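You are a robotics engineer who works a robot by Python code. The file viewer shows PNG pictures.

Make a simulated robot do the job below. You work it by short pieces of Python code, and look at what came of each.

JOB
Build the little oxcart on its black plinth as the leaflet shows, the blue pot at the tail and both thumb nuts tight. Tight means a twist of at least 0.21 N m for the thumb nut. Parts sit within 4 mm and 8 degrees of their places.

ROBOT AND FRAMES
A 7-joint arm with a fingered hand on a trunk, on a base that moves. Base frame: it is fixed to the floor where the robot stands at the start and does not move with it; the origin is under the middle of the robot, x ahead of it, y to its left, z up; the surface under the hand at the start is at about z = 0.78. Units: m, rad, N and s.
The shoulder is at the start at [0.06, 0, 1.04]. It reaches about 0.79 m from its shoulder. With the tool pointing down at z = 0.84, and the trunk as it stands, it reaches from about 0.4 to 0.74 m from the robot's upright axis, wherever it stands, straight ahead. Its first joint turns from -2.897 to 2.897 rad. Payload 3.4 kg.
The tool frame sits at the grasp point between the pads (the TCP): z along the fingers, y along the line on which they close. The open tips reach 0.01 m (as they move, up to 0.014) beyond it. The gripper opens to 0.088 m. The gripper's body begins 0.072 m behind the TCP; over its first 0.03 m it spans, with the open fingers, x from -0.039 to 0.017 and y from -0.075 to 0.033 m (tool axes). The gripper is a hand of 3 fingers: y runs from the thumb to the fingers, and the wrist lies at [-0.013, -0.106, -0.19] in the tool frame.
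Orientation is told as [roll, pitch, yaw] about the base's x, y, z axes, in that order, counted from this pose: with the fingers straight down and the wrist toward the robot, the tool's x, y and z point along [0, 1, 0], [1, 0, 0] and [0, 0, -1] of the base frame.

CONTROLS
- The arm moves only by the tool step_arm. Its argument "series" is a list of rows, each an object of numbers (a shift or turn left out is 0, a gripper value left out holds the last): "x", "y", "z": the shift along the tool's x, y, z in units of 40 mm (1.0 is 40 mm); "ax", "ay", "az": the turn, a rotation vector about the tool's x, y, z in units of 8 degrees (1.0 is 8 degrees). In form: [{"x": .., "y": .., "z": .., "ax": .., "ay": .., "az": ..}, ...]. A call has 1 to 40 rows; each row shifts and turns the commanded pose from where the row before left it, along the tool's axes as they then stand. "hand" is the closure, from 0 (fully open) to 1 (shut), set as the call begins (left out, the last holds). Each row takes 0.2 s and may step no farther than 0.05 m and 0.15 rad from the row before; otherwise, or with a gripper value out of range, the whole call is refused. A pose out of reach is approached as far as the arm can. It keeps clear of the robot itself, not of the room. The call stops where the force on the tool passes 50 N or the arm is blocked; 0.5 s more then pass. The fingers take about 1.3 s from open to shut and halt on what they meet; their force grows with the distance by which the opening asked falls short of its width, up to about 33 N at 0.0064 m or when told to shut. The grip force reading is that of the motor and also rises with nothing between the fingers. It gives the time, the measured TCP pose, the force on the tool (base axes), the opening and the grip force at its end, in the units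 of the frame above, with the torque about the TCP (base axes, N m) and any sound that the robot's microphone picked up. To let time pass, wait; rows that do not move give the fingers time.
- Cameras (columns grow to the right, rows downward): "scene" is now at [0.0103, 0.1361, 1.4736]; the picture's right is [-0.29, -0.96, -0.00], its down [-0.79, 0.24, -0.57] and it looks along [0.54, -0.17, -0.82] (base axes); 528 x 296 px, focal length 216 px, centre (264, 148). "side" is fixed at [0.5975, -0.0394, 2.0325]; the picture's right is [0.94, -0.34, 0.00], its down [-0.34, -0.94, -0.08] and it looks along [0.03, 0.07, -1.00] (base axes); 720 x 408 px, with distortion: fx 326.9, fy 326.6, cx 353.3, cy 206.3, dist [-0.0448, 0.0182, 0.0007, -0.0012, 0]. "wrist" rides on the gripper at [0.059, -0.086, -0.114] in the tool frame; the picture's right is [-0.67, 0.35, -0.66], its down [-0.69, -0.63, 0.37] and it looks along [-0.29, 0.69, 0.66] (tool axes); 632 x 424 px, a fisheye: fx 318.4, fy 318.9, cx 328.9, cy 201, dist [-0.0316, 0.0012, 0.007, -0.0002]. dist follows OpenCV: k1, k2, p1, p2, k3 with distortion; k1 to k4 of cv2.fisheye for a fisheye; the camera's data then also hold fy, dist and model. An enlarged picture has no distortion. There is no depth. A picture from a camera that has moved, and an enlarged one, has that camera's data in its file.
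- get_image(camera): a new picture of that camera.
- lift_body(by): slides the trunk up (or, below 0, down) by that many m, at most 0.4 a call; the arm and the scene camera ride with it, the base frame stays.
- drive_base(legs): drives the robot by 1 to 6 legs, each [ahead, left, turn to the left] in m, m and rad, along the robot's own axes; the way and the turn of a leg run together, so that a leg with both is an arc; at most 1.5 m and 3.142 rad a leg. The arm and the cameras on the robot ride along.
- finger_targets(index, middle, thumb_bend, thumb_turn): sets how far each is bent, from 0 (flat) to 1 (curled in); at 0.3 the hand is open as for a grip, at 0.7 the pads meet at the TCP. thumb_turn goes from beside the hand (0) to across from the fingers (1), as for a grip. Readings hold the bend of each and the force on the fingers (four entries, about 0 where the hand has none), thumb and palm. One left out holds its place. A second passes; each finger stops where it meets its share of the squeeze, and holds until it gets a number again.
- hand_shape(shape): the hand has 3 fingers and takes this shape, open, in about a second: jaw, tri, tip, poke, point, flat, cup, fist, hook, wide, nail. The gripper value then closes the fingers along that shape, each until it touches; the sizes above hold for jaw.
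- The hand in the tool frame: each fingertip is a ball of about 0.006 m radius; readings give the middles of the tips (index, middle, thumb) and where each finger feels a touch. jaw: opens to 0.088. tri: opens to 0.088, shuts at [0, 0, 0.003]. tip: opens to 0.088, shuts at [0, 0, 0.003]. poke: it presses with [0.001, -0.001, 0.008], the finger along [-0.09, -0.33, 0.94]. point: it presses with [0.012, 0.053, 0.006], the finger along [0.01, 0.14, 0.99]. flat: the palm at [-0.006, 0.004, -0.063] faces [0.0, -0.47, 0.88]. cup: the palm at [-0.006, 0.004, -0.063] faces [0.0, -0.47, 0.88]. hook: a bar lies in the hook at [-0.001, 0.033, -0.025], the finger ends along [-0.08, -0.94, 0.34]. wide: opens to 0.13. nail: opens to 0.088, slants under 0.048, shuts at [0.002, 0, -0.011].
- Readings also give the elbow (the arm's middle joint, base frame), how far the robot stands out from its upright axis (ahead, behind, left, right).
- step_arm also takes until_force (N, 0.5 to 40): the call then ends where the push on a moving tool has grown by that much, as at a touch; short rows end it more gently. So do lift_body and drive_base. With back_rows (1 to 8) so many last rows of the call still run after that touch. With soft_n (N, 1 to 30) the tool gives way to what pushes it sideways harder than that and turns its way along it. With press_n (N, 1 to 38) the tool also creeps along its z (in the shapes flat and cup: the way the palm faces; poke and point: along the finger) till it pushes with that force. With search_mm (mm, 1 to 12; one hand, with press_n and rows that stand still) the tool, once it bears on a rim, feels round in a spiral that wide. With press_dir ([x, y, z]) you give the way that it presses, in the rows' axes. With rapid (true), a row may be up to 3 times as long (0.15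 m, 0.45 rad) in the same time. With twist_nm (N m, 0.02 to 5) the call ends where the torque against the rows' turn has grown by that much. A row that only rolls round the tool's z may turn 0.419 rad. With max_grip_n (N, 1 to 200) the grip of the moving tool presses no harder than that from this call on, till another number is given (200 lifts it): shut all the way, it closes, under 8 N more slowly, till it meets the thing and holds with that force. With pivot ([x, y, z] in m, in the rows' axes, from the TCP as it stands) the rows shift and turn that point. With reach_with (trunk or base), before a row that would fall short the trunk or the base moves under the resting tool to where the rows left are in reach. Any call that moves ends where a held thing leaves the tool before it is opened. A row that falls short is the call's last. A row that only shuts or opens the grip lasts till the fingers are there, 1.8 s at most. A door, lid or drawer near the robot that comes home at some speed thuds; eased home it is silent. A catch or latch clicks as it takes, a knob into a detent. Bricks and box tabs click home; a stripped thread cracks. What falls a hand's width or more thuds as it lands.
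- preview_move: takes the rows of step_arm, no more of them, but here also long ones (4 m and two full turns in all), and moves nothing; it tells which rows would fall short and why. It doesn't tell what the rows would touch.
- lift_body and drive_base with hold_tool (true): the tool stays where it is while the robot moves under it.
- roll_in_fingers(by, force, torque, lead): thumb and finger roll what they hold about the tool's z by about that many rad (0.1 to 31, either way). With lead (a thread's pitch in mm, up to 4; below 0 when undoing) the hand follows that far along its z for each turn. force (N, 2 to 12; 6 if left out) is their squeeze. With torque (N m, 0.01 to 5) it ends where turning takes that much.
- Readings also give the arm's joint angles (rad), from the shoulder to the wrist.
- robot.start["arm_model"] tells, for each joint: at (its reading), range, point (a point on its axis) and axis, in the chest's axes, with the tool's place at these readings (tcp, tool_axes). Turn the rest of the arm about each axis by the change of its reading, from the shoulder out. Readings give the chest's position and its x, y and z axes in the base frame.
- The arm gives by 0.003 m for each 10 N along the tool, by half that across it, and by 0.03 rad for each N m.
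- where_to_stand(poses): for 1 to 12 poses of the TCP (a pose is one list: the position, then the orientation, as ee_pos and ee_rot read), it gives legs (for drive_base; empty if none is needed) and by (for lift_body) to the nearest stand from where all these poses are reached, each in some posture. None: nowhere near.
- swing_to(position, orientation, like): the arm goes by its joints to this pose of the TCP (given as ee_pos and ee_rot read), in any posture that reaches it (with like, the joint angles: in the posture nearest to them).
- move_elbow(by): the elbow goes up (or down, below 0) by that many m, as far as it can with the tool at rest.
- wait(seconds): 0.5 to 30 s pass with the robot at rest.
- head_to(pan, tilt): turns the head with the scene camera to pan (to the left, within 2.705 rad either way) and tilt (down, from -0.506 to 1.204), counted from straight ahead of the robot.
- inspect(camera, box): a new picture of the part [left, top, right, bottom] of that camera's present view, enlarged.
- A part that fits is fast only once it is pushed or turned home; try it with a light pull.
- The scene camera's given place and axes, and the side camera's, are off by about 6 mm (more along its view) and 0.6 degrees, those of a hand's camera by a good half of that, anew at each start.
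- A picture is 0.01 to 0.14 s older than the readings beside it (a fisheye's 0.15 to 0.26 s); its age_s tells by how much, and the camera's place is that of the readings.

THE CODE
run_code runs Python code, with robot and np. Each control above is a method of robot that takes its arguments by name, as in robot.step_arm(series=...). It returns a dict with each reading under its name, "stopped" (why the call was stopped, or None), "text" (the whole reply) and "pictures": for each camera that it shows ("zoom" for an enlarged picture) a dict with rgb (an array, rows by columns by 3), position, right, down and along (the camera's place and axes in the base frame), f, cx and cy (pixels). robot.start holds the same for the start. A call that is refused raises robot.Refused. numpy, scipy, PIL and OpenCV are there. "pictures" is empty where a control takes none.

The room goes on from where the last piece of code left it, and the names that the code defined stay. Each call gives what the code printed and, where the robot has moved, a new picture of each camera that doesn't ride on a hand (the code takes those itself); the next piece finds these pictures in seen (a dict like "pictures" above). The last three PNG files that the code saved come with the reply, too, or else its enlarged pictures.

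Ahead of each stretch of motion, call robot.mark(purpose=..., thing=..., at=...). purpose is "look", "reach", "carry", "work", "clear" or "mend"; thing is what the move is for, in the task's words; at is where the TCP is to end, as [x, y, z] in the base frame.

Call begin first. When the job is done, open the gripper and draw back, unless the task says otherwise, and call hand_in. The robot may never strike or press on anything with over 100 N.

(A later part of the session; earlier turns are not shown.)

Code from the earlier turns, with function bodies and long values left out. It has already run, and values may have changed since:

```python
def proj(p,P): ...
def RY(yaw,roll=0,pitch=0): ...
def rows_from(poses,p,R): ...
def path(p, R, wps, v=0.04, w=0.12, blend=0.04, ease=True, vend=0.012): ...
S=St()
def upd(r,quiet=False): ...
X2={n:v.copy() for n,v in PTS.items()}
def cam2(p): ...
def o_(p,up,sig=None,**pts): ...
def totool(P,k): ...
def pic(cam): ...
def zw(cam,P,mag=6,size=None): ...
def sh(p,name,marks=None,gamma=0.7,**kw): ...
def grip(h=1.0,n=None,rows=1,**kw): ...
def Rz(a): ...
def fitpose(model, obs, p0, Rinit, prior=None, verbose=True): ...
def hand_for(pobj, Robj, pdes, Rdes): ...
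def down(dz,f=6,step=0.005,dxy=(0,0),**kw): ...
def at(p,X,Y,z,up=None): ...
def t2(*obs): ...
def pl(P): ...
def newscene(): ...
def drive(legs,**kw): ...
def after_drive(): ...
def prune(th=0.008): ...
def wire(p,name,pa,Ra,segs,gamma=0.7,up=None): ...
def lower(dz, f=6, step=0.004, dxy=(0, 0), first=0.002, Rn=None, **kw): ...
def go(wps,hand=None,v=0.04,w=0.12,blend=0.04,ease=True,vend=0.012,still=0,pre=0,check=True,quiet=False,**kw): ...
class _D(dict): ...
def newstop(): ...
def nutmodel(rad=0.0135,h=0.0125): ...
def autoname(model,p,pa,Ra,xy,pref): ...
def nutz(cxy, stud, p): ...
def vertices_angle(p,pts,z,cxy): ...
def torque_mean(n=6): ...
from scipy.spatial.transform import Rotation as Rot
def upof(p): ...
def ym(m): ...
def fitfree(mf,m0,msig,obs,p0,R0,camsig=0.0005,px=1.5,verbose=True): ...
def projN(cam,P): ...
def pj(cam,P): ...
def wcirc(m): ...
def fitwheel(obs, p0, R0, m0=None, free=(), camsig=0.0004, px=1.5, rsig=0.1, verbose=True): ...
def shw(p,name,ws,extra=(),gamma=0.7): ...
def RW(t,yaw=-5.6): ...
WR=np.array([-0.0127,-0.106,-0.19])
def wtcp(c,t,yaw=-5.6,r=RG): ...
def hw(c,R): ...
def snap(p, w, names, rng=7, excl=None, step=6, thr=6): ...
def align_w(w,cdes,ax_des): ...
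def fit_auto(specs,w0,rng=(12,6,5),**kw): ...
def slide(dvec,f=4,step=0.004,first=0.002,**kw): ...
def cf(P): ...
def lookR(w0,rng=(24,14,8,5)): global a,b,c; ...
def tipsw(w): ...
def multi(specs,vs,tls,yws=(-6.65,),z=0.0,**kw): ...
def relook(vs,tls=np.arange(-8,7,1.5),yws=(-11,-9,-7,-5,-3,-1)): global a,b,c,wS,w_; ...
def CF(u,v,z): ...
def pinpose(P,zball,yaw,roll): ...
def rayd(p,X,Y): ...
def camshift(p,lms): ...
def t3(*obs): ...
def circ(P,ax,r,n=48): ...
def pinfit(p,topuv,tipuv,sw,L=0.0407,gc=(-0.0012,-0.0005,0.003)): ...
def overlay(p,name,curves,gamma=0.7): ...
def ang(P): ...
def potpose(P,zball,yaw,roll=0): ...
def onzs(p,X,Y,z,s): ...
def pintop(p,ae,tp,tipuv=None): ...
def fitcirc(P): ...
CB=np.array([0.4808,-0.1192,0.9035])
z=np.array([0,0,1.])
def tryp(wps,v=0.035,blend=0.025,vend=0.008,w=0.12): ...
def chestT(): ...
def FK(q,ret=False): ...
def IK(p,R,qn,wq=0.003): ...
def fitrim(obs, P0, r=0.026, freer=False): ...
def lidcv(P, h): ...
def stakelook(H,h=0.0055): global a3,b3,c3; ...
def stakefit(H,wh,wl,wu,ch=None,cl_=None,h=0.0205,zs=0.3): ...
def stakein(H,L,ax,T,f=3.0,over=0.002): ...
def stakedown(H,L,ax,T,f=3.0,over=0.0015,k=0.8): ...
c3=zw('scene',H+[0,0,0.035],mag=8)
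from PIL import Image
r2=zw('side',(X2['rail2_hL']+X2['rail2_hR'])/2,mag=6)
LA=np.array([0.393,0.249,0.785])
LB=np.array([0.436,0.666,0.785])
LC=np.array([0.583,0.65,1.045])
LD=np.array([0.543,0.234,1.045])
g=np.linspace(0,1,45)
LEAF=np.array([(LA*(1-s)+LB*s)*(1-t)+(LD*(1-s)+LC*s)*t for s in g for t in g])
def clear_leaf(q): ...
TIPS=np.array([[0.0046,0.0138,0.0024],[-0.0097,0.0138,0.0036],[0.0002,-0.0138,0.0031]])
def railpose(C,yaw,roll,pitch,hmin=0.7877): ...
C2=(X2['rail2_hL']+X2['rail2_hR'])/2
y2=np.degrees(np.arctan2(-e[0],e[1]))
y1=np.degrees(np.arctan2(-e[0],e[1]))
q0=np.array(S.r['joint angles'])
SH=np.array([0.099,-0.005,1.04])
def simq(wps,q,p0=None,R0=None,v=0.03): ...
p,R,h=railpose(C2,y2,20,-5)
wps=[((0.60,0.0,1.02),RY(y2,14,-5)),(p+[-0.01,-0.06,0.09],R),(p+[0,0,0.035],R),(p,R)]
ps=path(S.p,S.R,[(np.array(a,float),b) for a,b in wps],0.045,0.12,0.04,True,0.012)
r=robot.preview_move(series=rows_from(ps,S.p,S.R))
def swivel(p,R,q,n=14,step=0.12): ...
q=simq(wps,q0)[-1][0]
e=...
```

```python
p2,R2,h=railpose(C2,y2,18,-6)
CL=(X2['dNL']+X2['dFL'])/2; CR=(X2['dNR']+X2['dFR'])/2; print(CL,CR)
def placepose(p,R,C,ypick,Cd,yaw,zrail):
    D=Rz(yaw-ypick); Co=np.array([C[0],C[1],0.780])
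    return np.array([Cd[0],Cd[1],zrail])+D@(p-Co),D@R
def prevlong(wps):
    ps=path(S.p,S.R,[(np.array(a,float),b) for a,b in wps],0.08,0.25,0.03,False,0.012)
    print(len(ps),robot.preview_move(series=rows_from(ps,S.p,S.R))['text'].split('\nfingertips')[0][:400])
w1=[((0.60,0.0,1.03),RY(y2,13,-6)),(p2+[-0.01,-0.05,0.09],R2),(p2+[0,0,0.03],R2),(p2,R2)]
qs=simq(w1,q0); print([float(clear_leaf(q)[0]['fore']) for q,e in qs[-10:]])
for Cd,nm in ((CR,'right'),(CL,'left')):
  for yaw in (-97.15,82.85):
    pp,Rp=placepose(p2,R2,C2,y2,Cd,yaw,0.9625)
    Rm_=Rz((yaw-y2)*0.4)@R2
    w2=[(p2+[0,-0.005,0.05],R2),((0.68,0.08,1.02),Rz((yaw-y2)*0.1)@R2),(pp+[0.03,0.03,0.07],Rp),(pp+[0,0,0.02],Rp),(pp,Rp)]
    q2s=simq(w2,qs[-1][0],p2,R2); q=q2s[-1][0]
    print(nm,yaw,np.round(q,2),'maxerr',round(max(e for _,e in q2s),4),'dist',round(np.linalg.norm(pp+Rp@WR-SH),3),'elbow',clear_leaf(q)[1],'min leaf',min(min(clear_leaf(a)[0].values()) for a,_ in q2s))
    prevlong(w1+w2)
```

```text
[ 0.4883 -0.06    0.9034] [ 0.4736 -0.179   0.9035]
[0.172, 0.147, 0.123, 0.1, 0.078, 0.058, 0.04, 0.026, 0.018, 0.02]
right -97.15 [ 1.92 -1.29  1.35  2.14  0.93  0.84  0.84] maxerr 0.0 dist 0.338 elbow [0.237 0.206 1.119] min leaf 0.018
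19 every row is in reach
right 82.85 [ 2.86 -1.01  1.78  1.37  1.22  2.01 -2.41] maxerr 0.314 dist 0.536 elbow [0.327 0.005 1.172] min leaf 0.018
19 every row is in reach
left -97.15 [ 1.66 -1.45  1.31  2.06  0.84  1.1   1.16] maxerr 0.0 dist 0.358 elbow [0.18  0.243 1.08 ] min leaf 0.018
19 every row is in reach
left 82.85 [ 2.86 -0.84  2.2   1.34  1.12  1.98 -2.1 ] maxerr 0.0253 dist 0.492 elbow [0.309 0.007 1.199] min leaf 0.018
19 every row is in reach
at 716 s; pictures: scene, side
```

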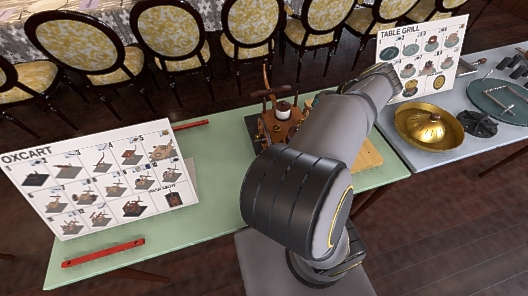

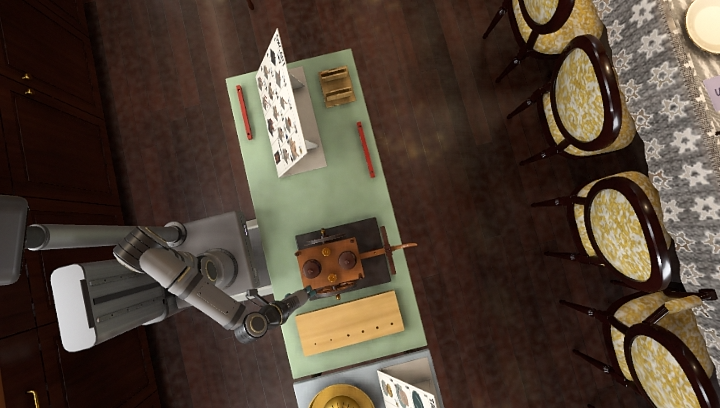

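```python
robot.mark(purpose='reach',thing='rail',at=[float(v) for v in p2])
go(w1[:3],hand=0.6,v=0.04,blend=0.04,vend=0.008)
upd(robot.wait(seconds=0.5)); newstop()
print(clear_leaf(np.array(S.r['joint angles'])),S.r['elbow'])
a3=zw('wrist',C2,size=400); b3=zw('side',C2+[-0.1,0,0.1],mag=4)
ex=(X2['rail2_hL']-X2['rail2_hR']); ex/=np.linalg.norm(ex); ey=np.cross(ex,z)
def railcurves(hA,hB,r=0.0047,hw=0.00775,hl=0.112):
    c=(hA+hB)/2; ex=(hA-hB)/np.linalg.norm(hA-hB); ey=np.cross(z,ex); ey/=np.linalg.norm(ey); n=np.cross(ex,ey)
    s=np.linspace(-hl,hl,60)
    return [circ(hA,n,r,20),circ(hB,n,r,20),np.array([c+ex*t+ey*hw for t in s]),np.array([c+ex*t-ey*hw for t in s])]
overlay(a3,'a.png',railcurves(X2['rail2_hL'],X2['rail2_hR'])); overlay(b3,'b.png',railcurves(X2['rail2_hL'],X2['rail2_hR']))
```

```text
t 720.6 stop None pos [0.7458, 0.2386, 0.8225] rot [18.  -6.  -5.9] F [0.7, 0.5, 0.0] T [0.03, 0.0, -0.02] gap 0.0333 grip 0.1
  q [2.33, -1.415, 2.15, 0.822, 1.388, 0.508, -0.021] ff [0.0, 0.0, 0.0, 0.0, 0.0, 0.1] tips [[0.0052, 0.0246, 0.003], [-0.0103, 0.0243, 0.0028], [-0.0002, -0.0239, 0.0035]] chest [0.039, 0.002, 1.0405]
  > joints allow a turn about the tool's z of: [0.0, 0.0]
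t 721.1 stop None pos [0.7458, 0.2385, 0.8225] rot [18.  -6.  -5.9] F [-0.3, 0.4, 0.2] T [0.0, -0.01, 0.02] gap 0.0333 grip 0.0
  q [2.33, -1.415, 2.15, 0.822, 1.388, 0.508, -0.023] ff [0.1, 0.0, 0.1, 0.0, 0.0, 0.0] tips [[0.0052, 0.0246, 0.003], [-0.0103, 0.0243, 0.0028], [-0.0002, -0.0239, 0.0035]] chest [0.039, 0.002, 1.0405]
  > mean force: [0.12, -0.02, 0.03]
({'fore': np.float64(0.015), 'hand': np.float64(0.064), 'cam': np.float64(0.095), 'fing': np.float64(0.229)}, array([0.315, 0.145, 1.062])) [0.3152, 0.1449, 1.063]
at 721 s; pictures: scene, side, a.png, b.png
```

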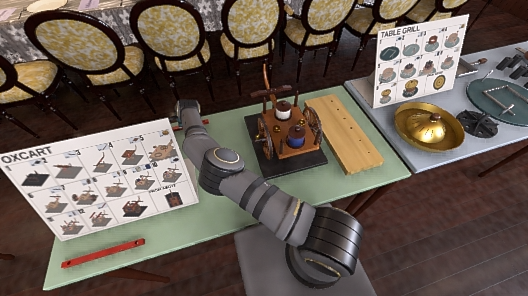

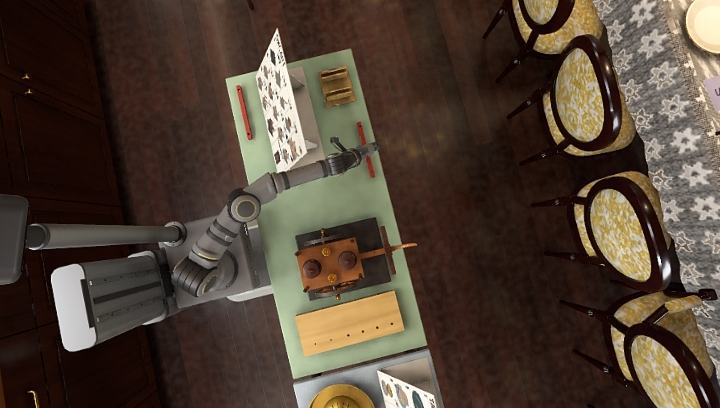

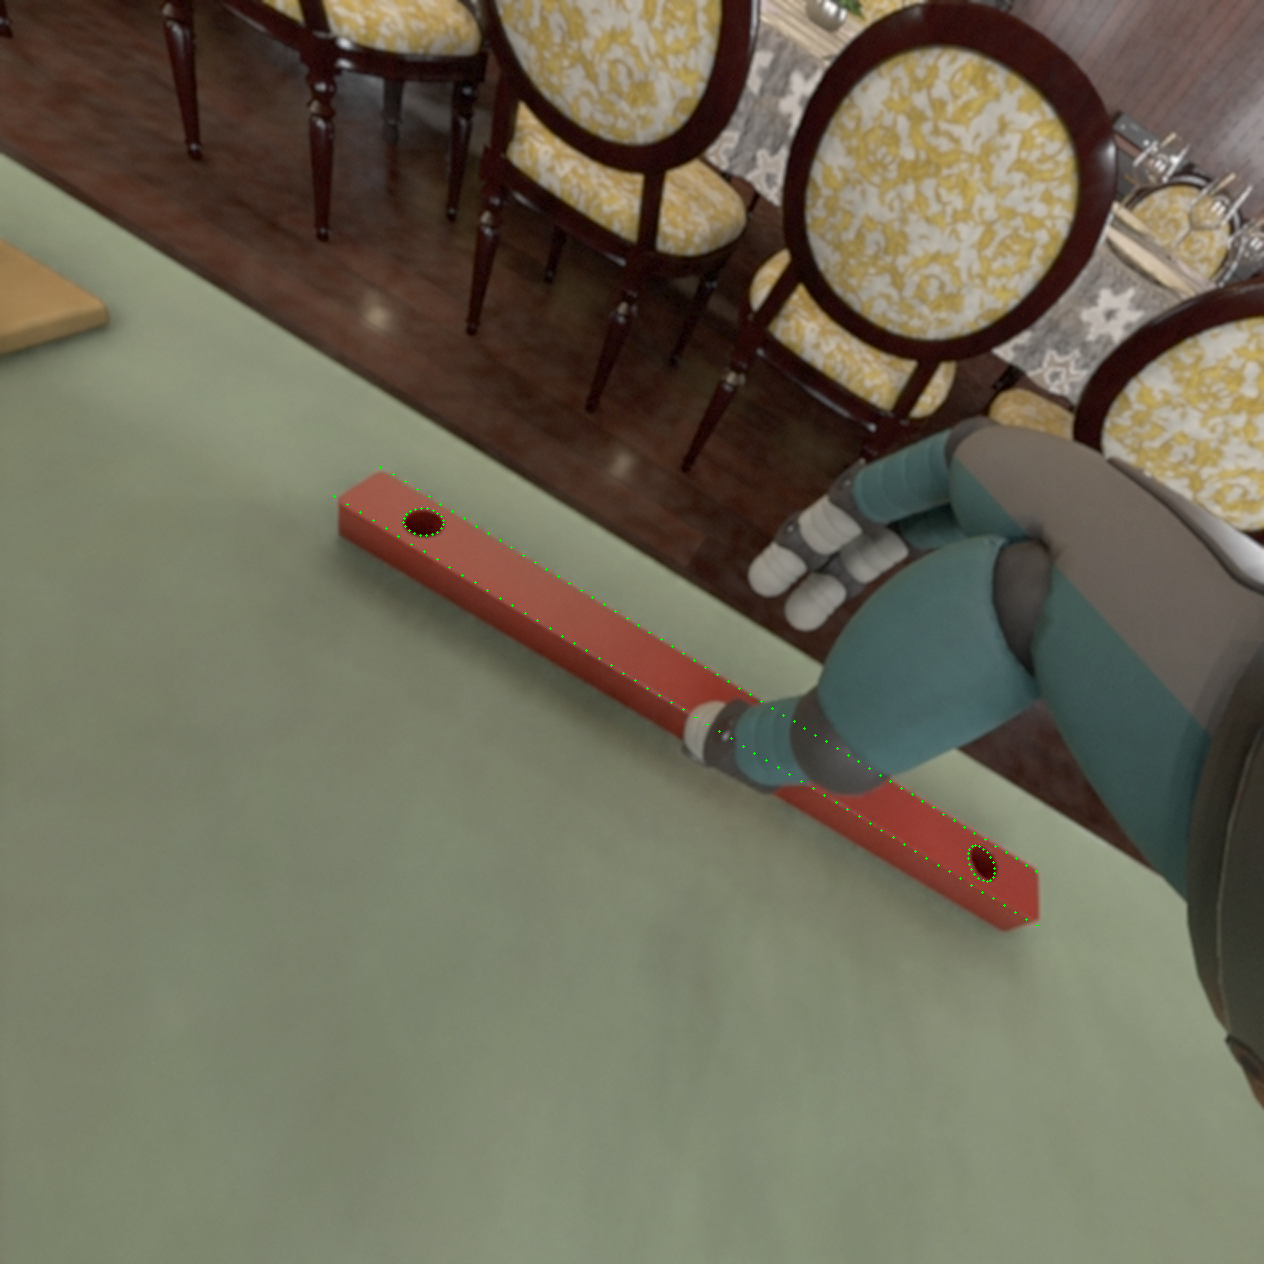

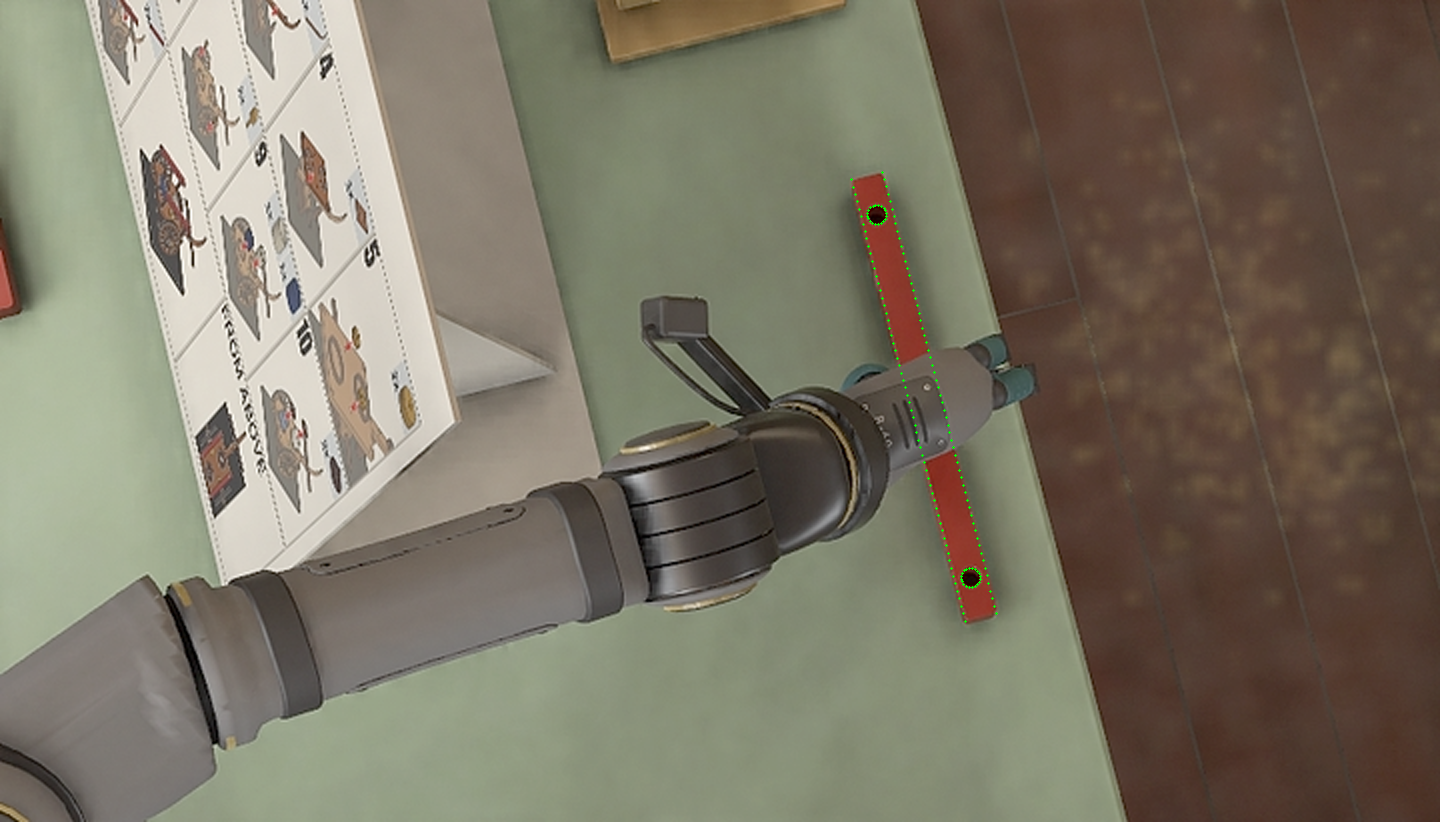

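```python
cS=zw('scene',CB+[0,0,0.04],mag=4.6); bS=zw('side',CB+[0,0,0.05],mag=4.6)
cs=[]
for k in ('dNL','dNR','dFL','dFR'):
    H=X2[k]; cs+=[circ(H+[0,0,0.059],z,0.0065,16),circ(H+[0,0,0.0725],z,0.0028,8)]
overlay(cS,'c.png',cs); overlay(bS,'b.png',cs)
ZS={k:(zw('scene',X2[k]+[0,0,0.06],mag=18),zw('side',X2[k]+[0,0,0.06],mag=24)) for k in ('dNL','dNR','dFL','dFR')}
from PIL import ImageDraw
def tile(items,name,w=340,half=None,cols=4):
    # items: (pic, centre point, curves); returns the mapping from tile px to the picture's raw px
    rows=(len(items)+cols-1)//cols; im=Image.new('RGB',(w*cols,w*rows)); M=[]
    for i,(p,P,cv,hm) in enumerate(items):
        c=cam2(p); u=proj(c,P); rr=np.cross(rayd_raw(p,u),[0.3,0.5,0.2]); rr/=np.linalg.norm(rr); hp=np.linalg.norm(proj(c,P+rr*hm)-u)
        box=(u[0]-hp,u[1]-hp,u[0]+hp,u[1]+hp); s=w/(2*hp)
        g=(255*(p['rgb']/255.)**0.6).astype(np.uint8)
        t=Image.fromarray(g).transform((w,w),Image.EXTENT,tuple(np.array(box)+0.5),Image.BICUBIC); dr=ImageDraw.Draw(t)
        for cu in cv:
            for x,y in (proj(c,np.array(cu))-box[:2])*s: dr.ellipse([x-1,y-1,x+1,y+1],fill=(0,255,0))
        ox,oy=w*(i%cols),w*(i//cols); im.paste(t,(ox,oy)); M.append((p,np.array(box[:2]),s,np.array([ox,oy])))
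    im.save(name); return M
def rayd_raw(p,u):
    up=upof(p); return rayd(p,u[0]*up,u[1]*up)[1]
def tpx(M,i,X,Y):
    p,o,s,off=M[i]; u=(np.array([X,Y])-off)/s+o; up=upof(p); return (p,u[0]*up,u[1]*up)
def stcv(H): return [circ(H+[0,0,0.059],z,0.0065,16),circ(H+[0,0,0.0725],z,0.0025,8)]
KS=('dNL','dNR','dFL','dFR')
MT=tile([(ZS[k][j],X2[k]+[0,0,0.066],stcv(X2[k]),0.016) for j in (0,1) for k in KS],'a.png')
```

```text
at 721 s; pictures: c.png, b.png, a.png
```

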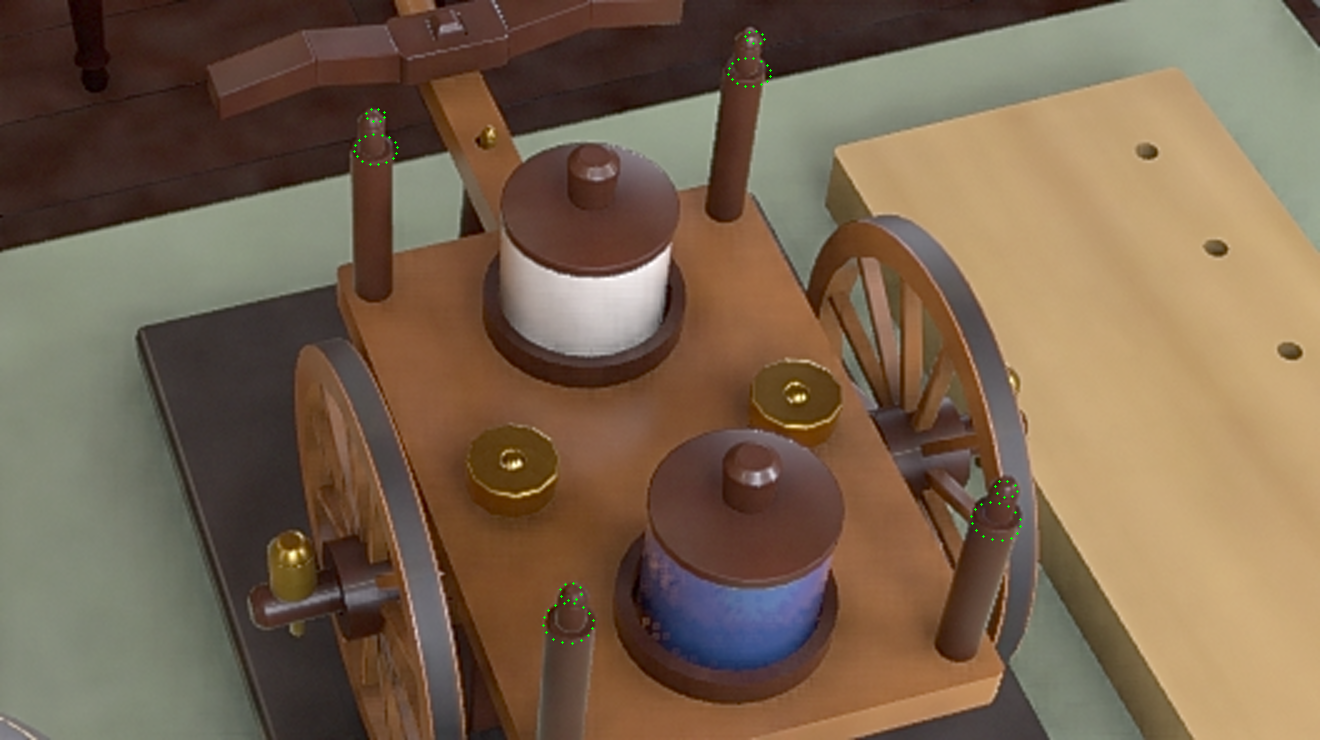

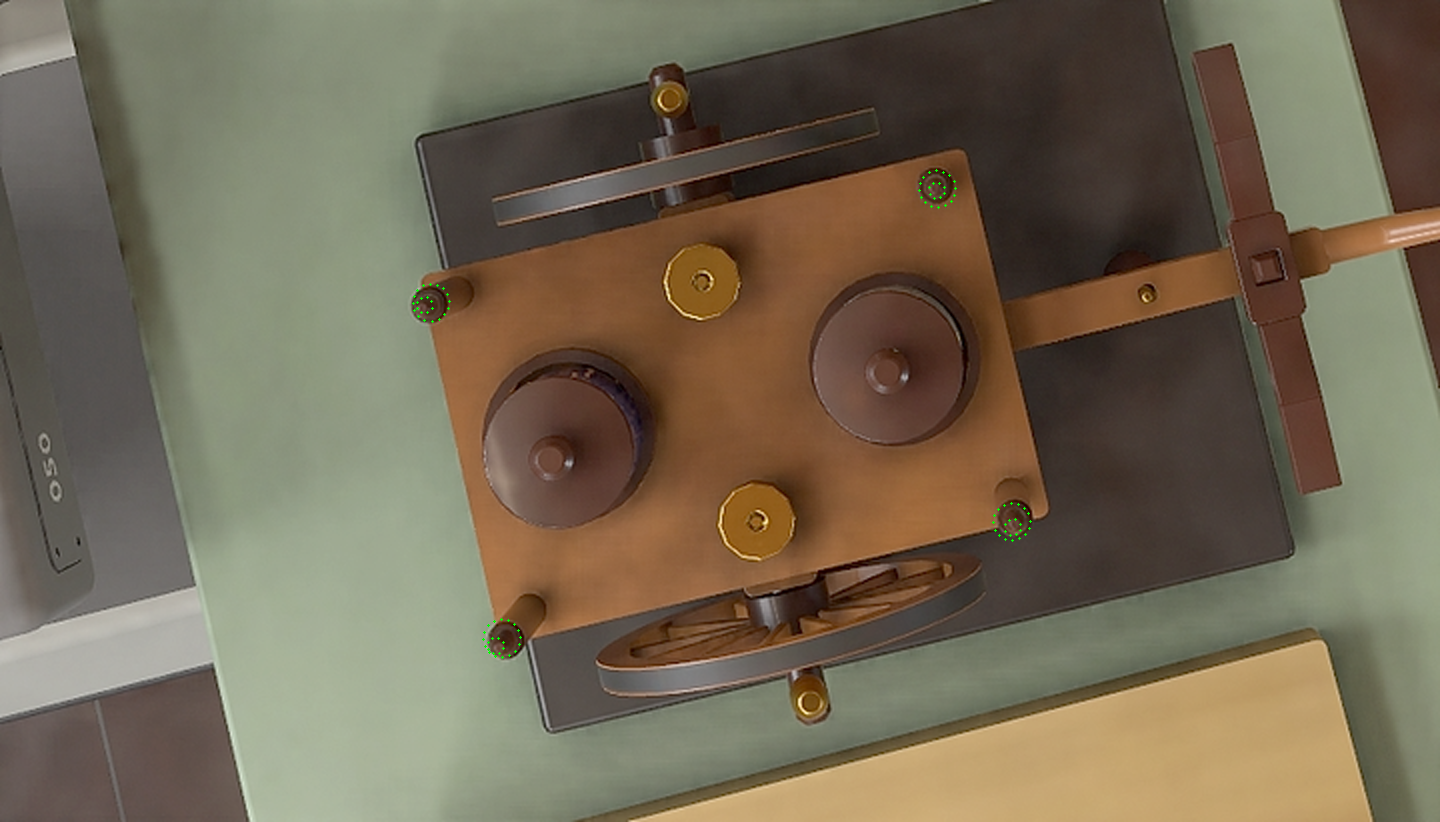

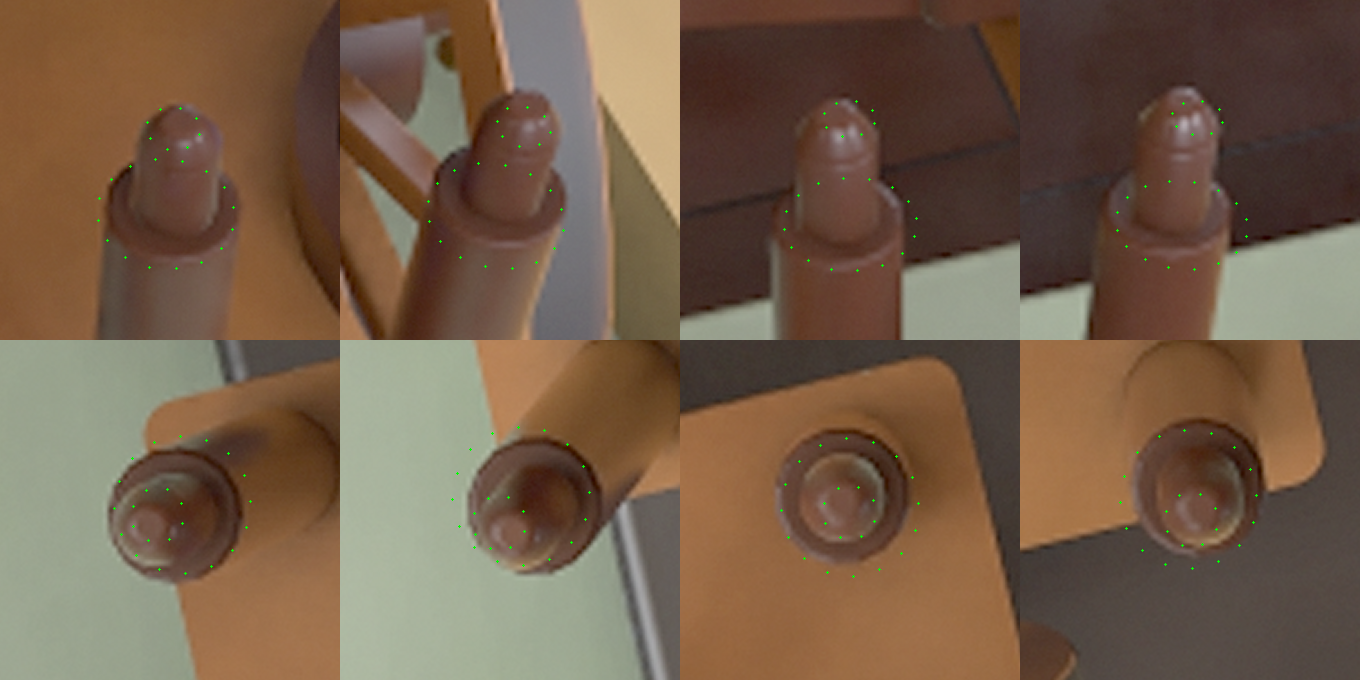

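```python
shp={'dNL':((175,212),(176,515)),'dNR':((499,197),(535,506)),'dFL':((838,222),(843,495)),'dFR':((1169,215),(1198,486))}
tpp={'dNL':((180,118),(150,527)),'dNR':((527,104),(507,530)),'dFL':((840,111),(843,497)),'dFR':((1183,100),(1197,510))}
STK={}
for i,k in enumerate(KS):
    a,ea=t3(tpx(MT,i,*shp[k][0]),tpx(MT,i+4,*shp[k][1])); b,eb=t3(tpx(MT,i,*tpp[k][0]),tpx(MT,i+4,*tpp[k][1]))
    STK[k]=(a,b); print(k,np.round((a-X2[k])*1e3,1),ea,np.round((b-X2[k])*1e3,1),eb)
print(np.linalg.norm((STK['dNL'][1]-STK['dFL'][1])[:2]),np.linalg.norm((STK['dNR'][1]-STK['dFR'][1])[:2]))
go([(p2+[0,0,0.004],None)],v=0.014,vend=0.006)
lower(0.005,f=2.5,step=0.0015,first=0.0015)
print(np.round(np.array(S.r['ee_pos'])+np.array(S.r['fingertips'])@S.R.T,4))
```

```text
dNL [-0.7 -0.6 59.9] [0.07 0.07] [-0.6 -0.5 74.6] [0.27 0.27]
dNR [ 1.2 -1.1 60. ] [0.14 0.14] [ 0.9 -0.5 74.6] [0.08 0.08]
dFL [-0.2  1.4 60. ] [0.03 0.03] [-0.2  1.3 74.1] [0.28 0.28]
dFR [ 1.3  0.9 59.6] [0.05 0.05] [ 1.   1.2 74.4] [0.19 0.19]
0.18413606646072803 0.18384957990935874
t 722.2 stop None pos [0.7458, 0.238, 0.7967] rot [18.  -6.  -5.7] F [0.9, -0.1, 0.0] T [0.03, 0.01, 0.01] gap 0.0333 grip 0.0
  q [2.344, -1.464, 2.176, 0.801, 1.412, 0.466, -0.042] ff [0.0, 0.0, 0.0, 0.1, 0.0, 0.0] tips [[0.0052, 0.0246, 0.003], [-0.0103, 0.0243, 0.0028], [-0.0002, -0.0239, 0.0035]] chest [0.039, 0.002, 1.0405]
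  > joints allow a turn about the tool's z of: [0.0, 0.0]
t 723.2 stop None pos [0.7456, 0.2373, 0.7925] rot [18.  -6.  -5.6] F [1.0, -1.5, 2.6] T [-0.02, 0.05, 0.02] gap 0.0335 grip 0.1
  q [2.346, -1.47, 2.182, 0.799, 1.417, 0.461, -0.049] ff [0.0, 0.0, 0.0, 0.0, 2.5, 0.0] tips [[0.0052, 0.0246, 0.003], [-0.0103, 0.0243, 0.0028], [-0.0002, -0.0239, 0.0035]] chest [0.0388, 0.0019, 1.0405]
  > touch: [-, -, [-0.0039, -0.0258, 0.0096]]
  > joints allow a turn about the tool's z of: [0.0, 0.0]
[[0.7707 0.2407 0.7938]
 [0.7694 0.226  0.7892]
 [0.7224 0.2405 0.7866]]
at 723 s; pictures: scene, side
```

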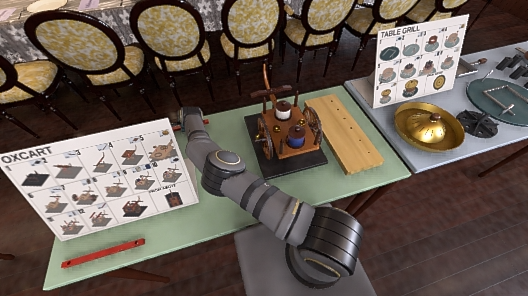

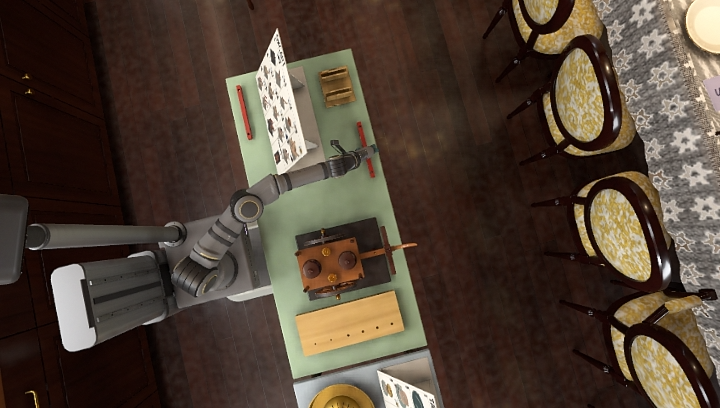

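```python
grip(1.0,n=11,rows=4)
print(np.round(np.array(S.r['ee_pos'])+np.array(S.r['fingertips'])@S.R.T,4))
upd(robot.wait(seconds=0.5)); newstop()
a3=zw('wrist',C2,size=340); b3=zw('side',C2,mag=4.6)
overlay(a3,'a.png',railcurves(X2['rail2_hL'],X2['rail2_hR'])); overlay(b3,'b.png',railcurves(X2['rail2_hL'],X2['rail2_hR']))
GR2=(S.p.copy(),S.R.copy(),a3)
```

```text
t 725.4 stop None pos [0.745, 0.2368, 0.7933] rot [18.  -6.  -5.7] F [0.2, 0.5, 2.5] T [-0.05, 0.02, 0.0] gap 0.0083 grip 10.9
  q [2.346, -1.47, 2.182, 0.803, 1.419, 0.457, -0.052] ff [7.7, 5.9, 0.0, 0.1, 11.8, 0.1] tips [[0.0055, 0.011, 0.0041], [-0.0087, 0.0124, 0.0044], [0.0004, -0.0122, 0.0035]] chest [0.0388, 0.0018, 1.0405]
  > mean force: [0.0, -0.17, 2.54]
  > touch: [[0.0054, 0.007, 0.0032], [-0.0092, 0.0078, 0.0055], [0.0004, -0.0085, 0.0023]]
  > joints allow a turn about the tool's z of: [0.0, 0.0]
[[0.7568 0.2422 0.7923]
 [0.7573 0.2286 0.7878]
 [0.7334 0.2394 0.7888]]
t 725.9 stop None pos [0.745, 0.2368, 0.7933] rot [18.  -6.  -5.7] F [0.1, -0.5, 2.4] T [-0.01, -0.04, -0.03] gap 0.0083 grip 10.5
  q [2.346, -1.47, 2.182, 0.803, 1.419, 0.457, -0.052] ff [7.7, 5.9, 0.0, 0.1, 11.9, 0.0] tips [[0.0055, 0.011, 0.0041], [-0.0087, 0.0124, 0.0044], [0.0004, -0.0122, 0.0035]] chest [0.0388, 0.0018, 1.0405]
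  > mean force: [0.32, -0.44, 2.59]
  > touch: [[0.0052, 0.0076, 0.0019], [-0.0101, 0.0076, 0.0049], [-0.0003, -0.007, 0.0038]]
at 726 s; pictures: scene, side, a.png, b.png
```

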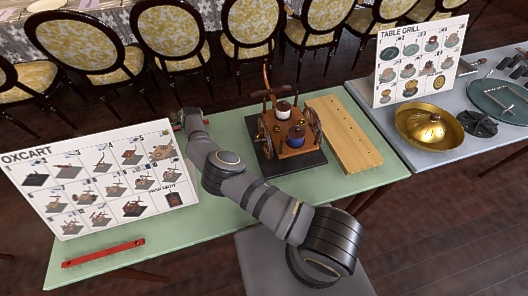

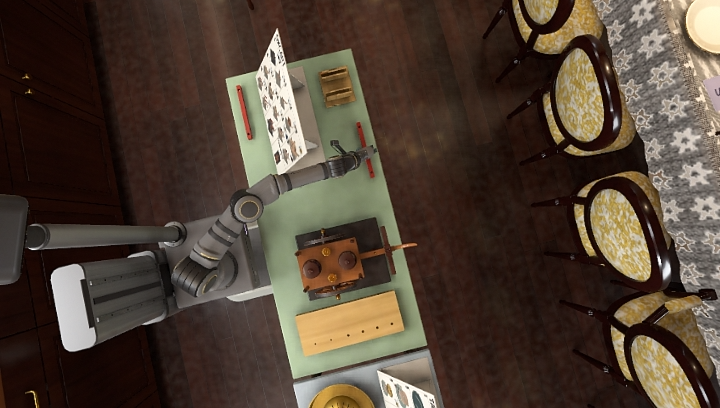

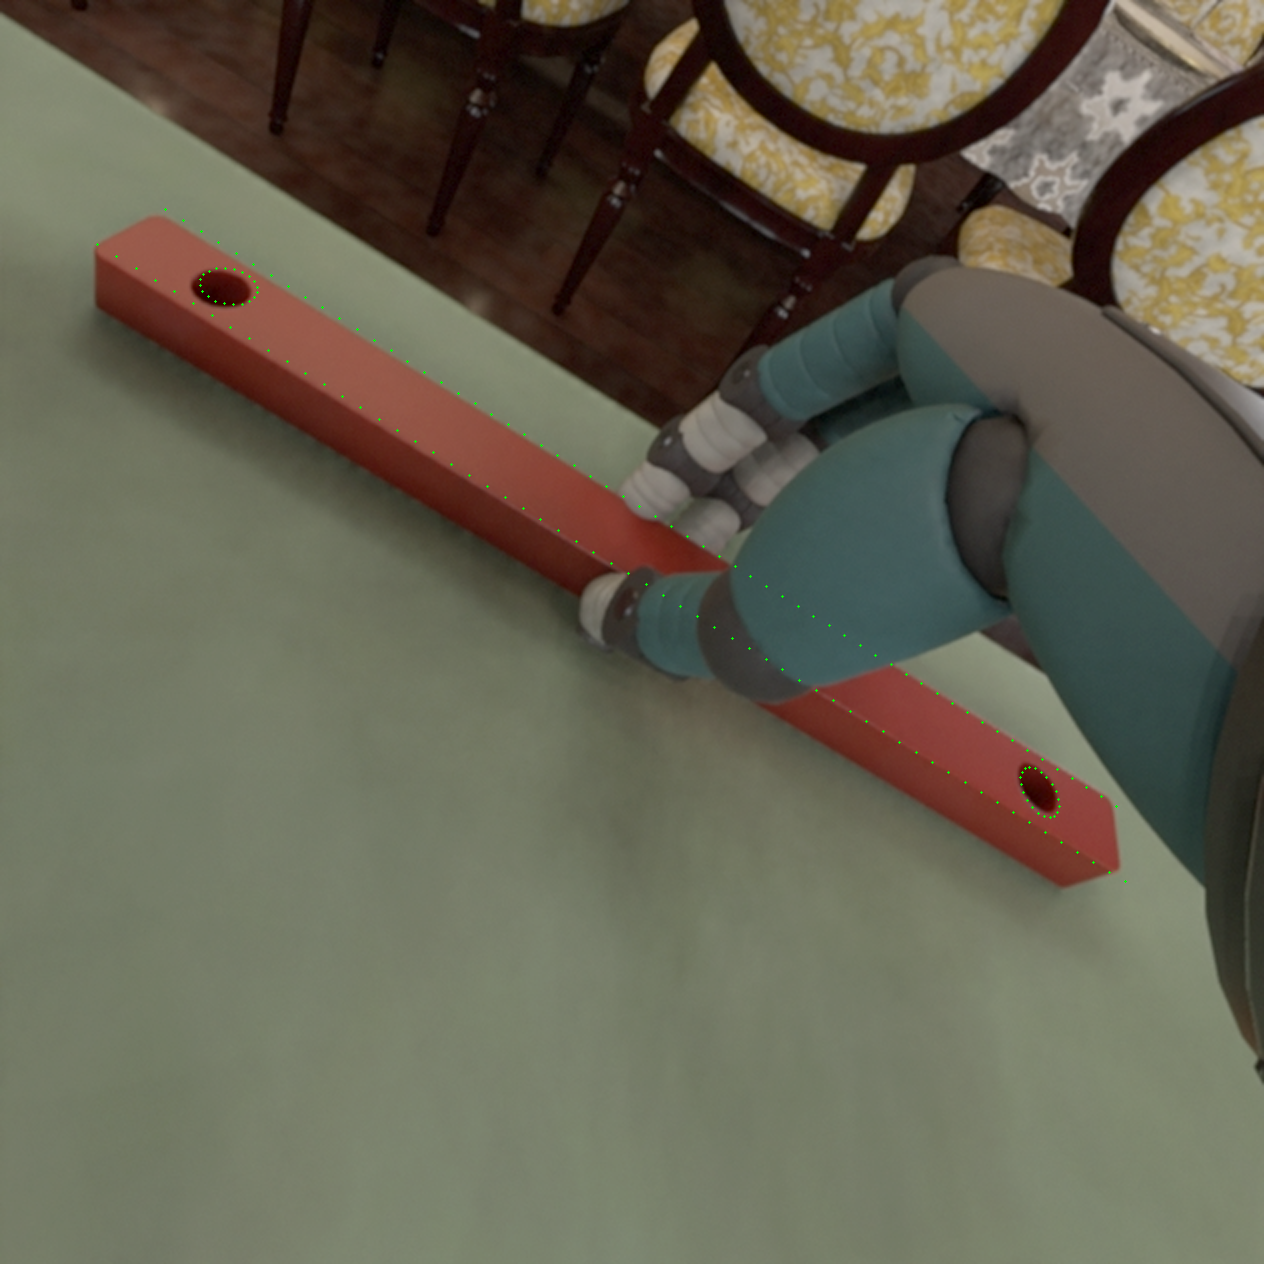

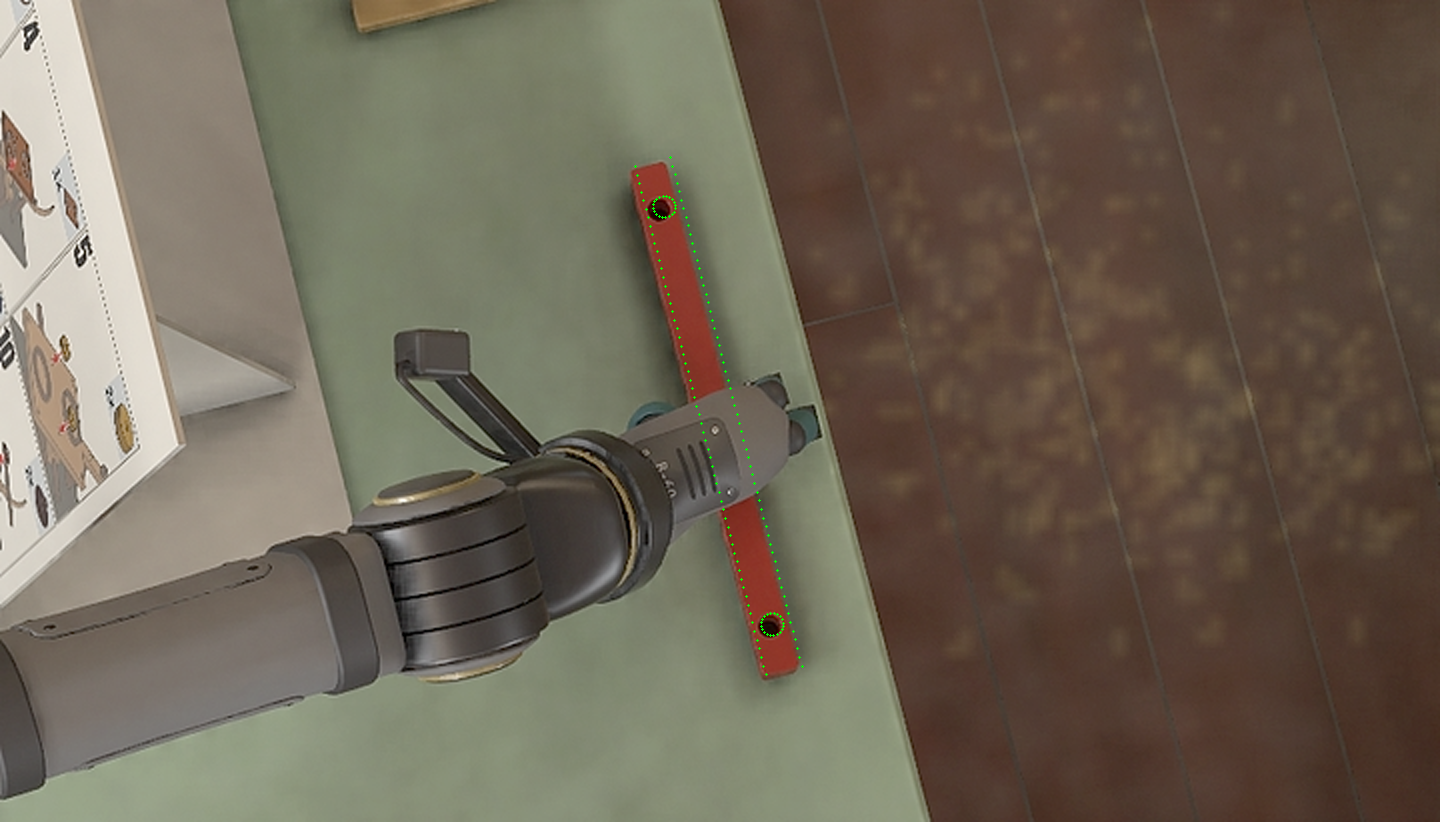

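```python
hA=at(b3,660,209,0.794); hB=at(b3,770,626,0.794); print(hA,hB,np.linalg.norm(hA-hB))
Cg=(hA+hB)/2; e=hA-hB; yg=np.degrees(np.arctan2(-e[0],e[1])); print(Cg,yg)
TN,TF=STK['dNR'][1],STK['dFR'][1]; Cd=(TN+TF)/2; e=TF-TN; yd=np.degrees(np.arctan2(e[1],e[0]))-90; print(Cd,yd)
pg=S.p+[0,0,0.001]; Rg=S.R.copy()
HOLD=[Rg.T@(h-pg) for h in (hA,hB)]
pp,Rp=placepose(pg,Rg,Cg,yg,Cd,yd,0.9635)
robot.mark(purpose='carry',thing='rail',at=[float(v) for v in pp])
w2=[(pg+[-0.002,-0.004,0.045],Rg),((0.69,0.10,1.00),Rz((yd-yg)*0.12)@Rg),((0.56,-0.08,1.05),Rz((yd-yg)*0.72)@Rg),(pp+[0,0,0.06],Rp),(pp+[0,0,0.038],Rp)]
ps=path(S.p,S.R,[(np.array(a,float),b) for a,b in w2],0.035,0.12,0.035,True,0.008)
low=[]
for p,R in ps:
    ends=[p+R@(HOLD[0]+(HOLD[0]-HOLD[1])*0.11),p+R@(HOLD[1]+(HOLD[1]-HOLD[0])*0.11)]
    low.append(np.round(np.r_[ends[0],ends[1][:2]]-[0,0,0.014,0,0],3))
print(np.array(low)[::2]); qs=simq(w2,np.array(S.r['joint angles'])); print(min(min(clear_leaf(a)[0].values()) for a,_ in qs)); tryp(w2,v=0.035,blend=0.035)
```

```text
[0.7528 0.3298 0.794 ] [0.7357 0.1466 0.794 ] 0.18400613994030182
[0.7443 0.2382 0.794 ] -5.3423226000405455
[ 0.4745 -0.1787  0.978 ] -96.50602938688534
[[ 0.754  0.349  0.787  0.733  0.126]
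 [ 0.752  0.342  0.821  0.729  0.118]
 [ 0.743  0.303  0.876  0.708  0.081]
 [ 0.732  0.259  0.928  0.685  0.039]
 [ 0.722  0.214  0.977  0.659 -0.002]
 [ 0.714  0.161  0.998  0.609 -0.038]
 [ 0.703  0.101  1.01   0.554 -0.067]
 [ 0.688  0.036  1.023  0.504 -0.092]
 [ 0.668 -0.033  1.034  0.458 -0.113]
 [ 0.632 -0.109  1.031  0.41  -0.139]
 [ 0.594 -0.178  1.02   0.37  -0.162]
 [ 0.586 -0.191  1.002  0.363 -0.166]]
0.017
23 every row is in reach
at 726 s; pictures: scene, side
```

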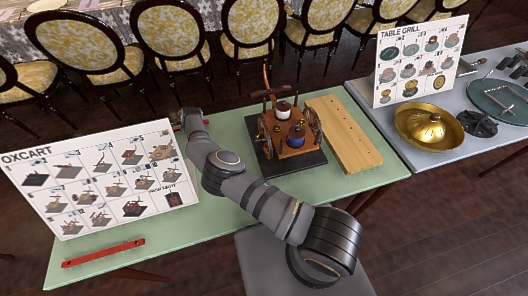

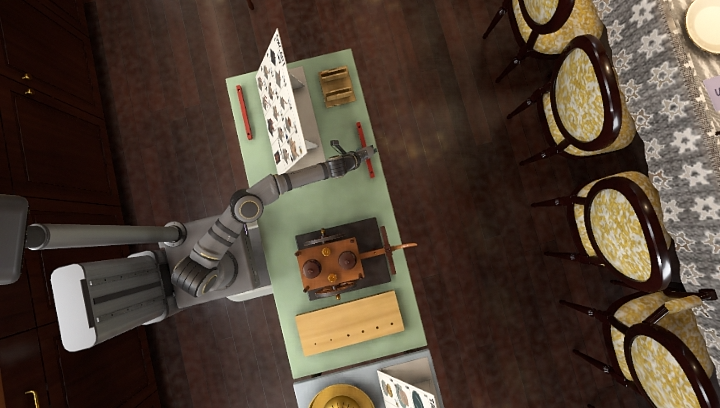

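```python
w2=[(pg+[-0.002,-0.004,0.045],Rg),((0.69,0.10,1.025),Rz((yd-yg)*0.12)@Rg),((0.56,-0.08,1.06),Rz((yd-yg)*0.72)@Rg),(pp+[0,0,0.06],Rp),(pp+[0,0,0.036],Rp)]
go(w2,v=0.035,blend=0.035,vend=0.007)
upd(robot.wait(seconds=0.5)); newstop()
def raillook(TN,TF):
    global a3,b3,c3,MW,hs
    hs=[S.p+S.R@h for h in HOLD]; hs=sorted(hs,key=lambda h:h[0])
    a3=zw('wrist',(hs[0]+hs[1])/2,size=380)
    cv=railcurves(*hs); st=[]
    for T in (TN,TF): st.append([circ(T,z,0.0018,8),circ(T-[0,0,0.0145],z,0.0065,16)])
    overlay(a3,'a.png',cv+st[0]+st[1])
    it=[]
    for cam,kw in (('wrist',dict(size=90)),('side',dict(mag=24)),('scene',dict(mag=14))):
        for i,T in enumerate((TN,TF)):
            P=(hs[i]+T-[0,0,0.012])/2 if cam!='side' else hs[i]
            hm=0.018 if cam=='side' else 0.012+0.45*(hs[i][2]-T[2])
            it.append((zw(cam,P,**kw),P,cv+st[i],hm))
    it=[it[k] for k in (0,2,4,1,3,5)]
    MW=tile(it,'b.png',w=450,cols=3)
raillook(TN,TF); print(hs)
```

```text
t 731.7 stop None pos [0.4726, -0.1794, 1.0143] rot [ 18.2  -6.1 -96.8] F [-0.8, -0.4, -0.4] T [-0.02, 0.03, 0.02] gap 0.0091 grip 10.9
  q [1.897, -1.176, 1.281, 2.093, 0.777, 0.853, 0.883] ff [7.8, 3.8, 0.0, 0.0, 11.6, 0.1] tips [[0.0056, 0.0104, 0.0026], [-0.0091, 0.011, 0.003], [0.0004, -0.0122, 0.0035]] chest [0.0406, 0.0012, 1.0397]
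  > touch: [[0.0059, 0.008, 0.0028], [-0.0088, 0.0077, 0.0024], [0.0005, -0.0083, 0.0033]]
  > joints allow a turn about the tool's z of: [2.443, -0.873]
t 732.2 stop None pos [0.4729, -0.1797, 1.0126] rot [ 18.2  -6.1 -96.7] F [0.4, 0.3, -0.1] T [-0.02, -0.01, 0.0] gap 0.0091 grip 11.2
  q [1.901, -1.178, 1.285, 2.089, 0.778, 0.853, 0.883] ff [7.8, 3.7, 0.1, 0.1, 11.6, 0.0] tips [[0.0056, 0.0104, 0.0026], [-0.0091, 0.011, 0.003], [0.0004, -0.0122, 0.0035]] chest [0.0406, 0.0012, 1.0397]
  > mean force: [0.15, -0.23, -0.28]
  > touch: [[0.0057, 0.0077, 0.003], [-0.0084, 0.0075, 0.0035], [0.0006, -0.0084, 0.0027]]
[array([ 0.3831, -0.1682,  1.0135]), array([ 0.5659, -0.1891,  1.0135])]
at 732 s; pictures: scene, side, a.png, b.png
```

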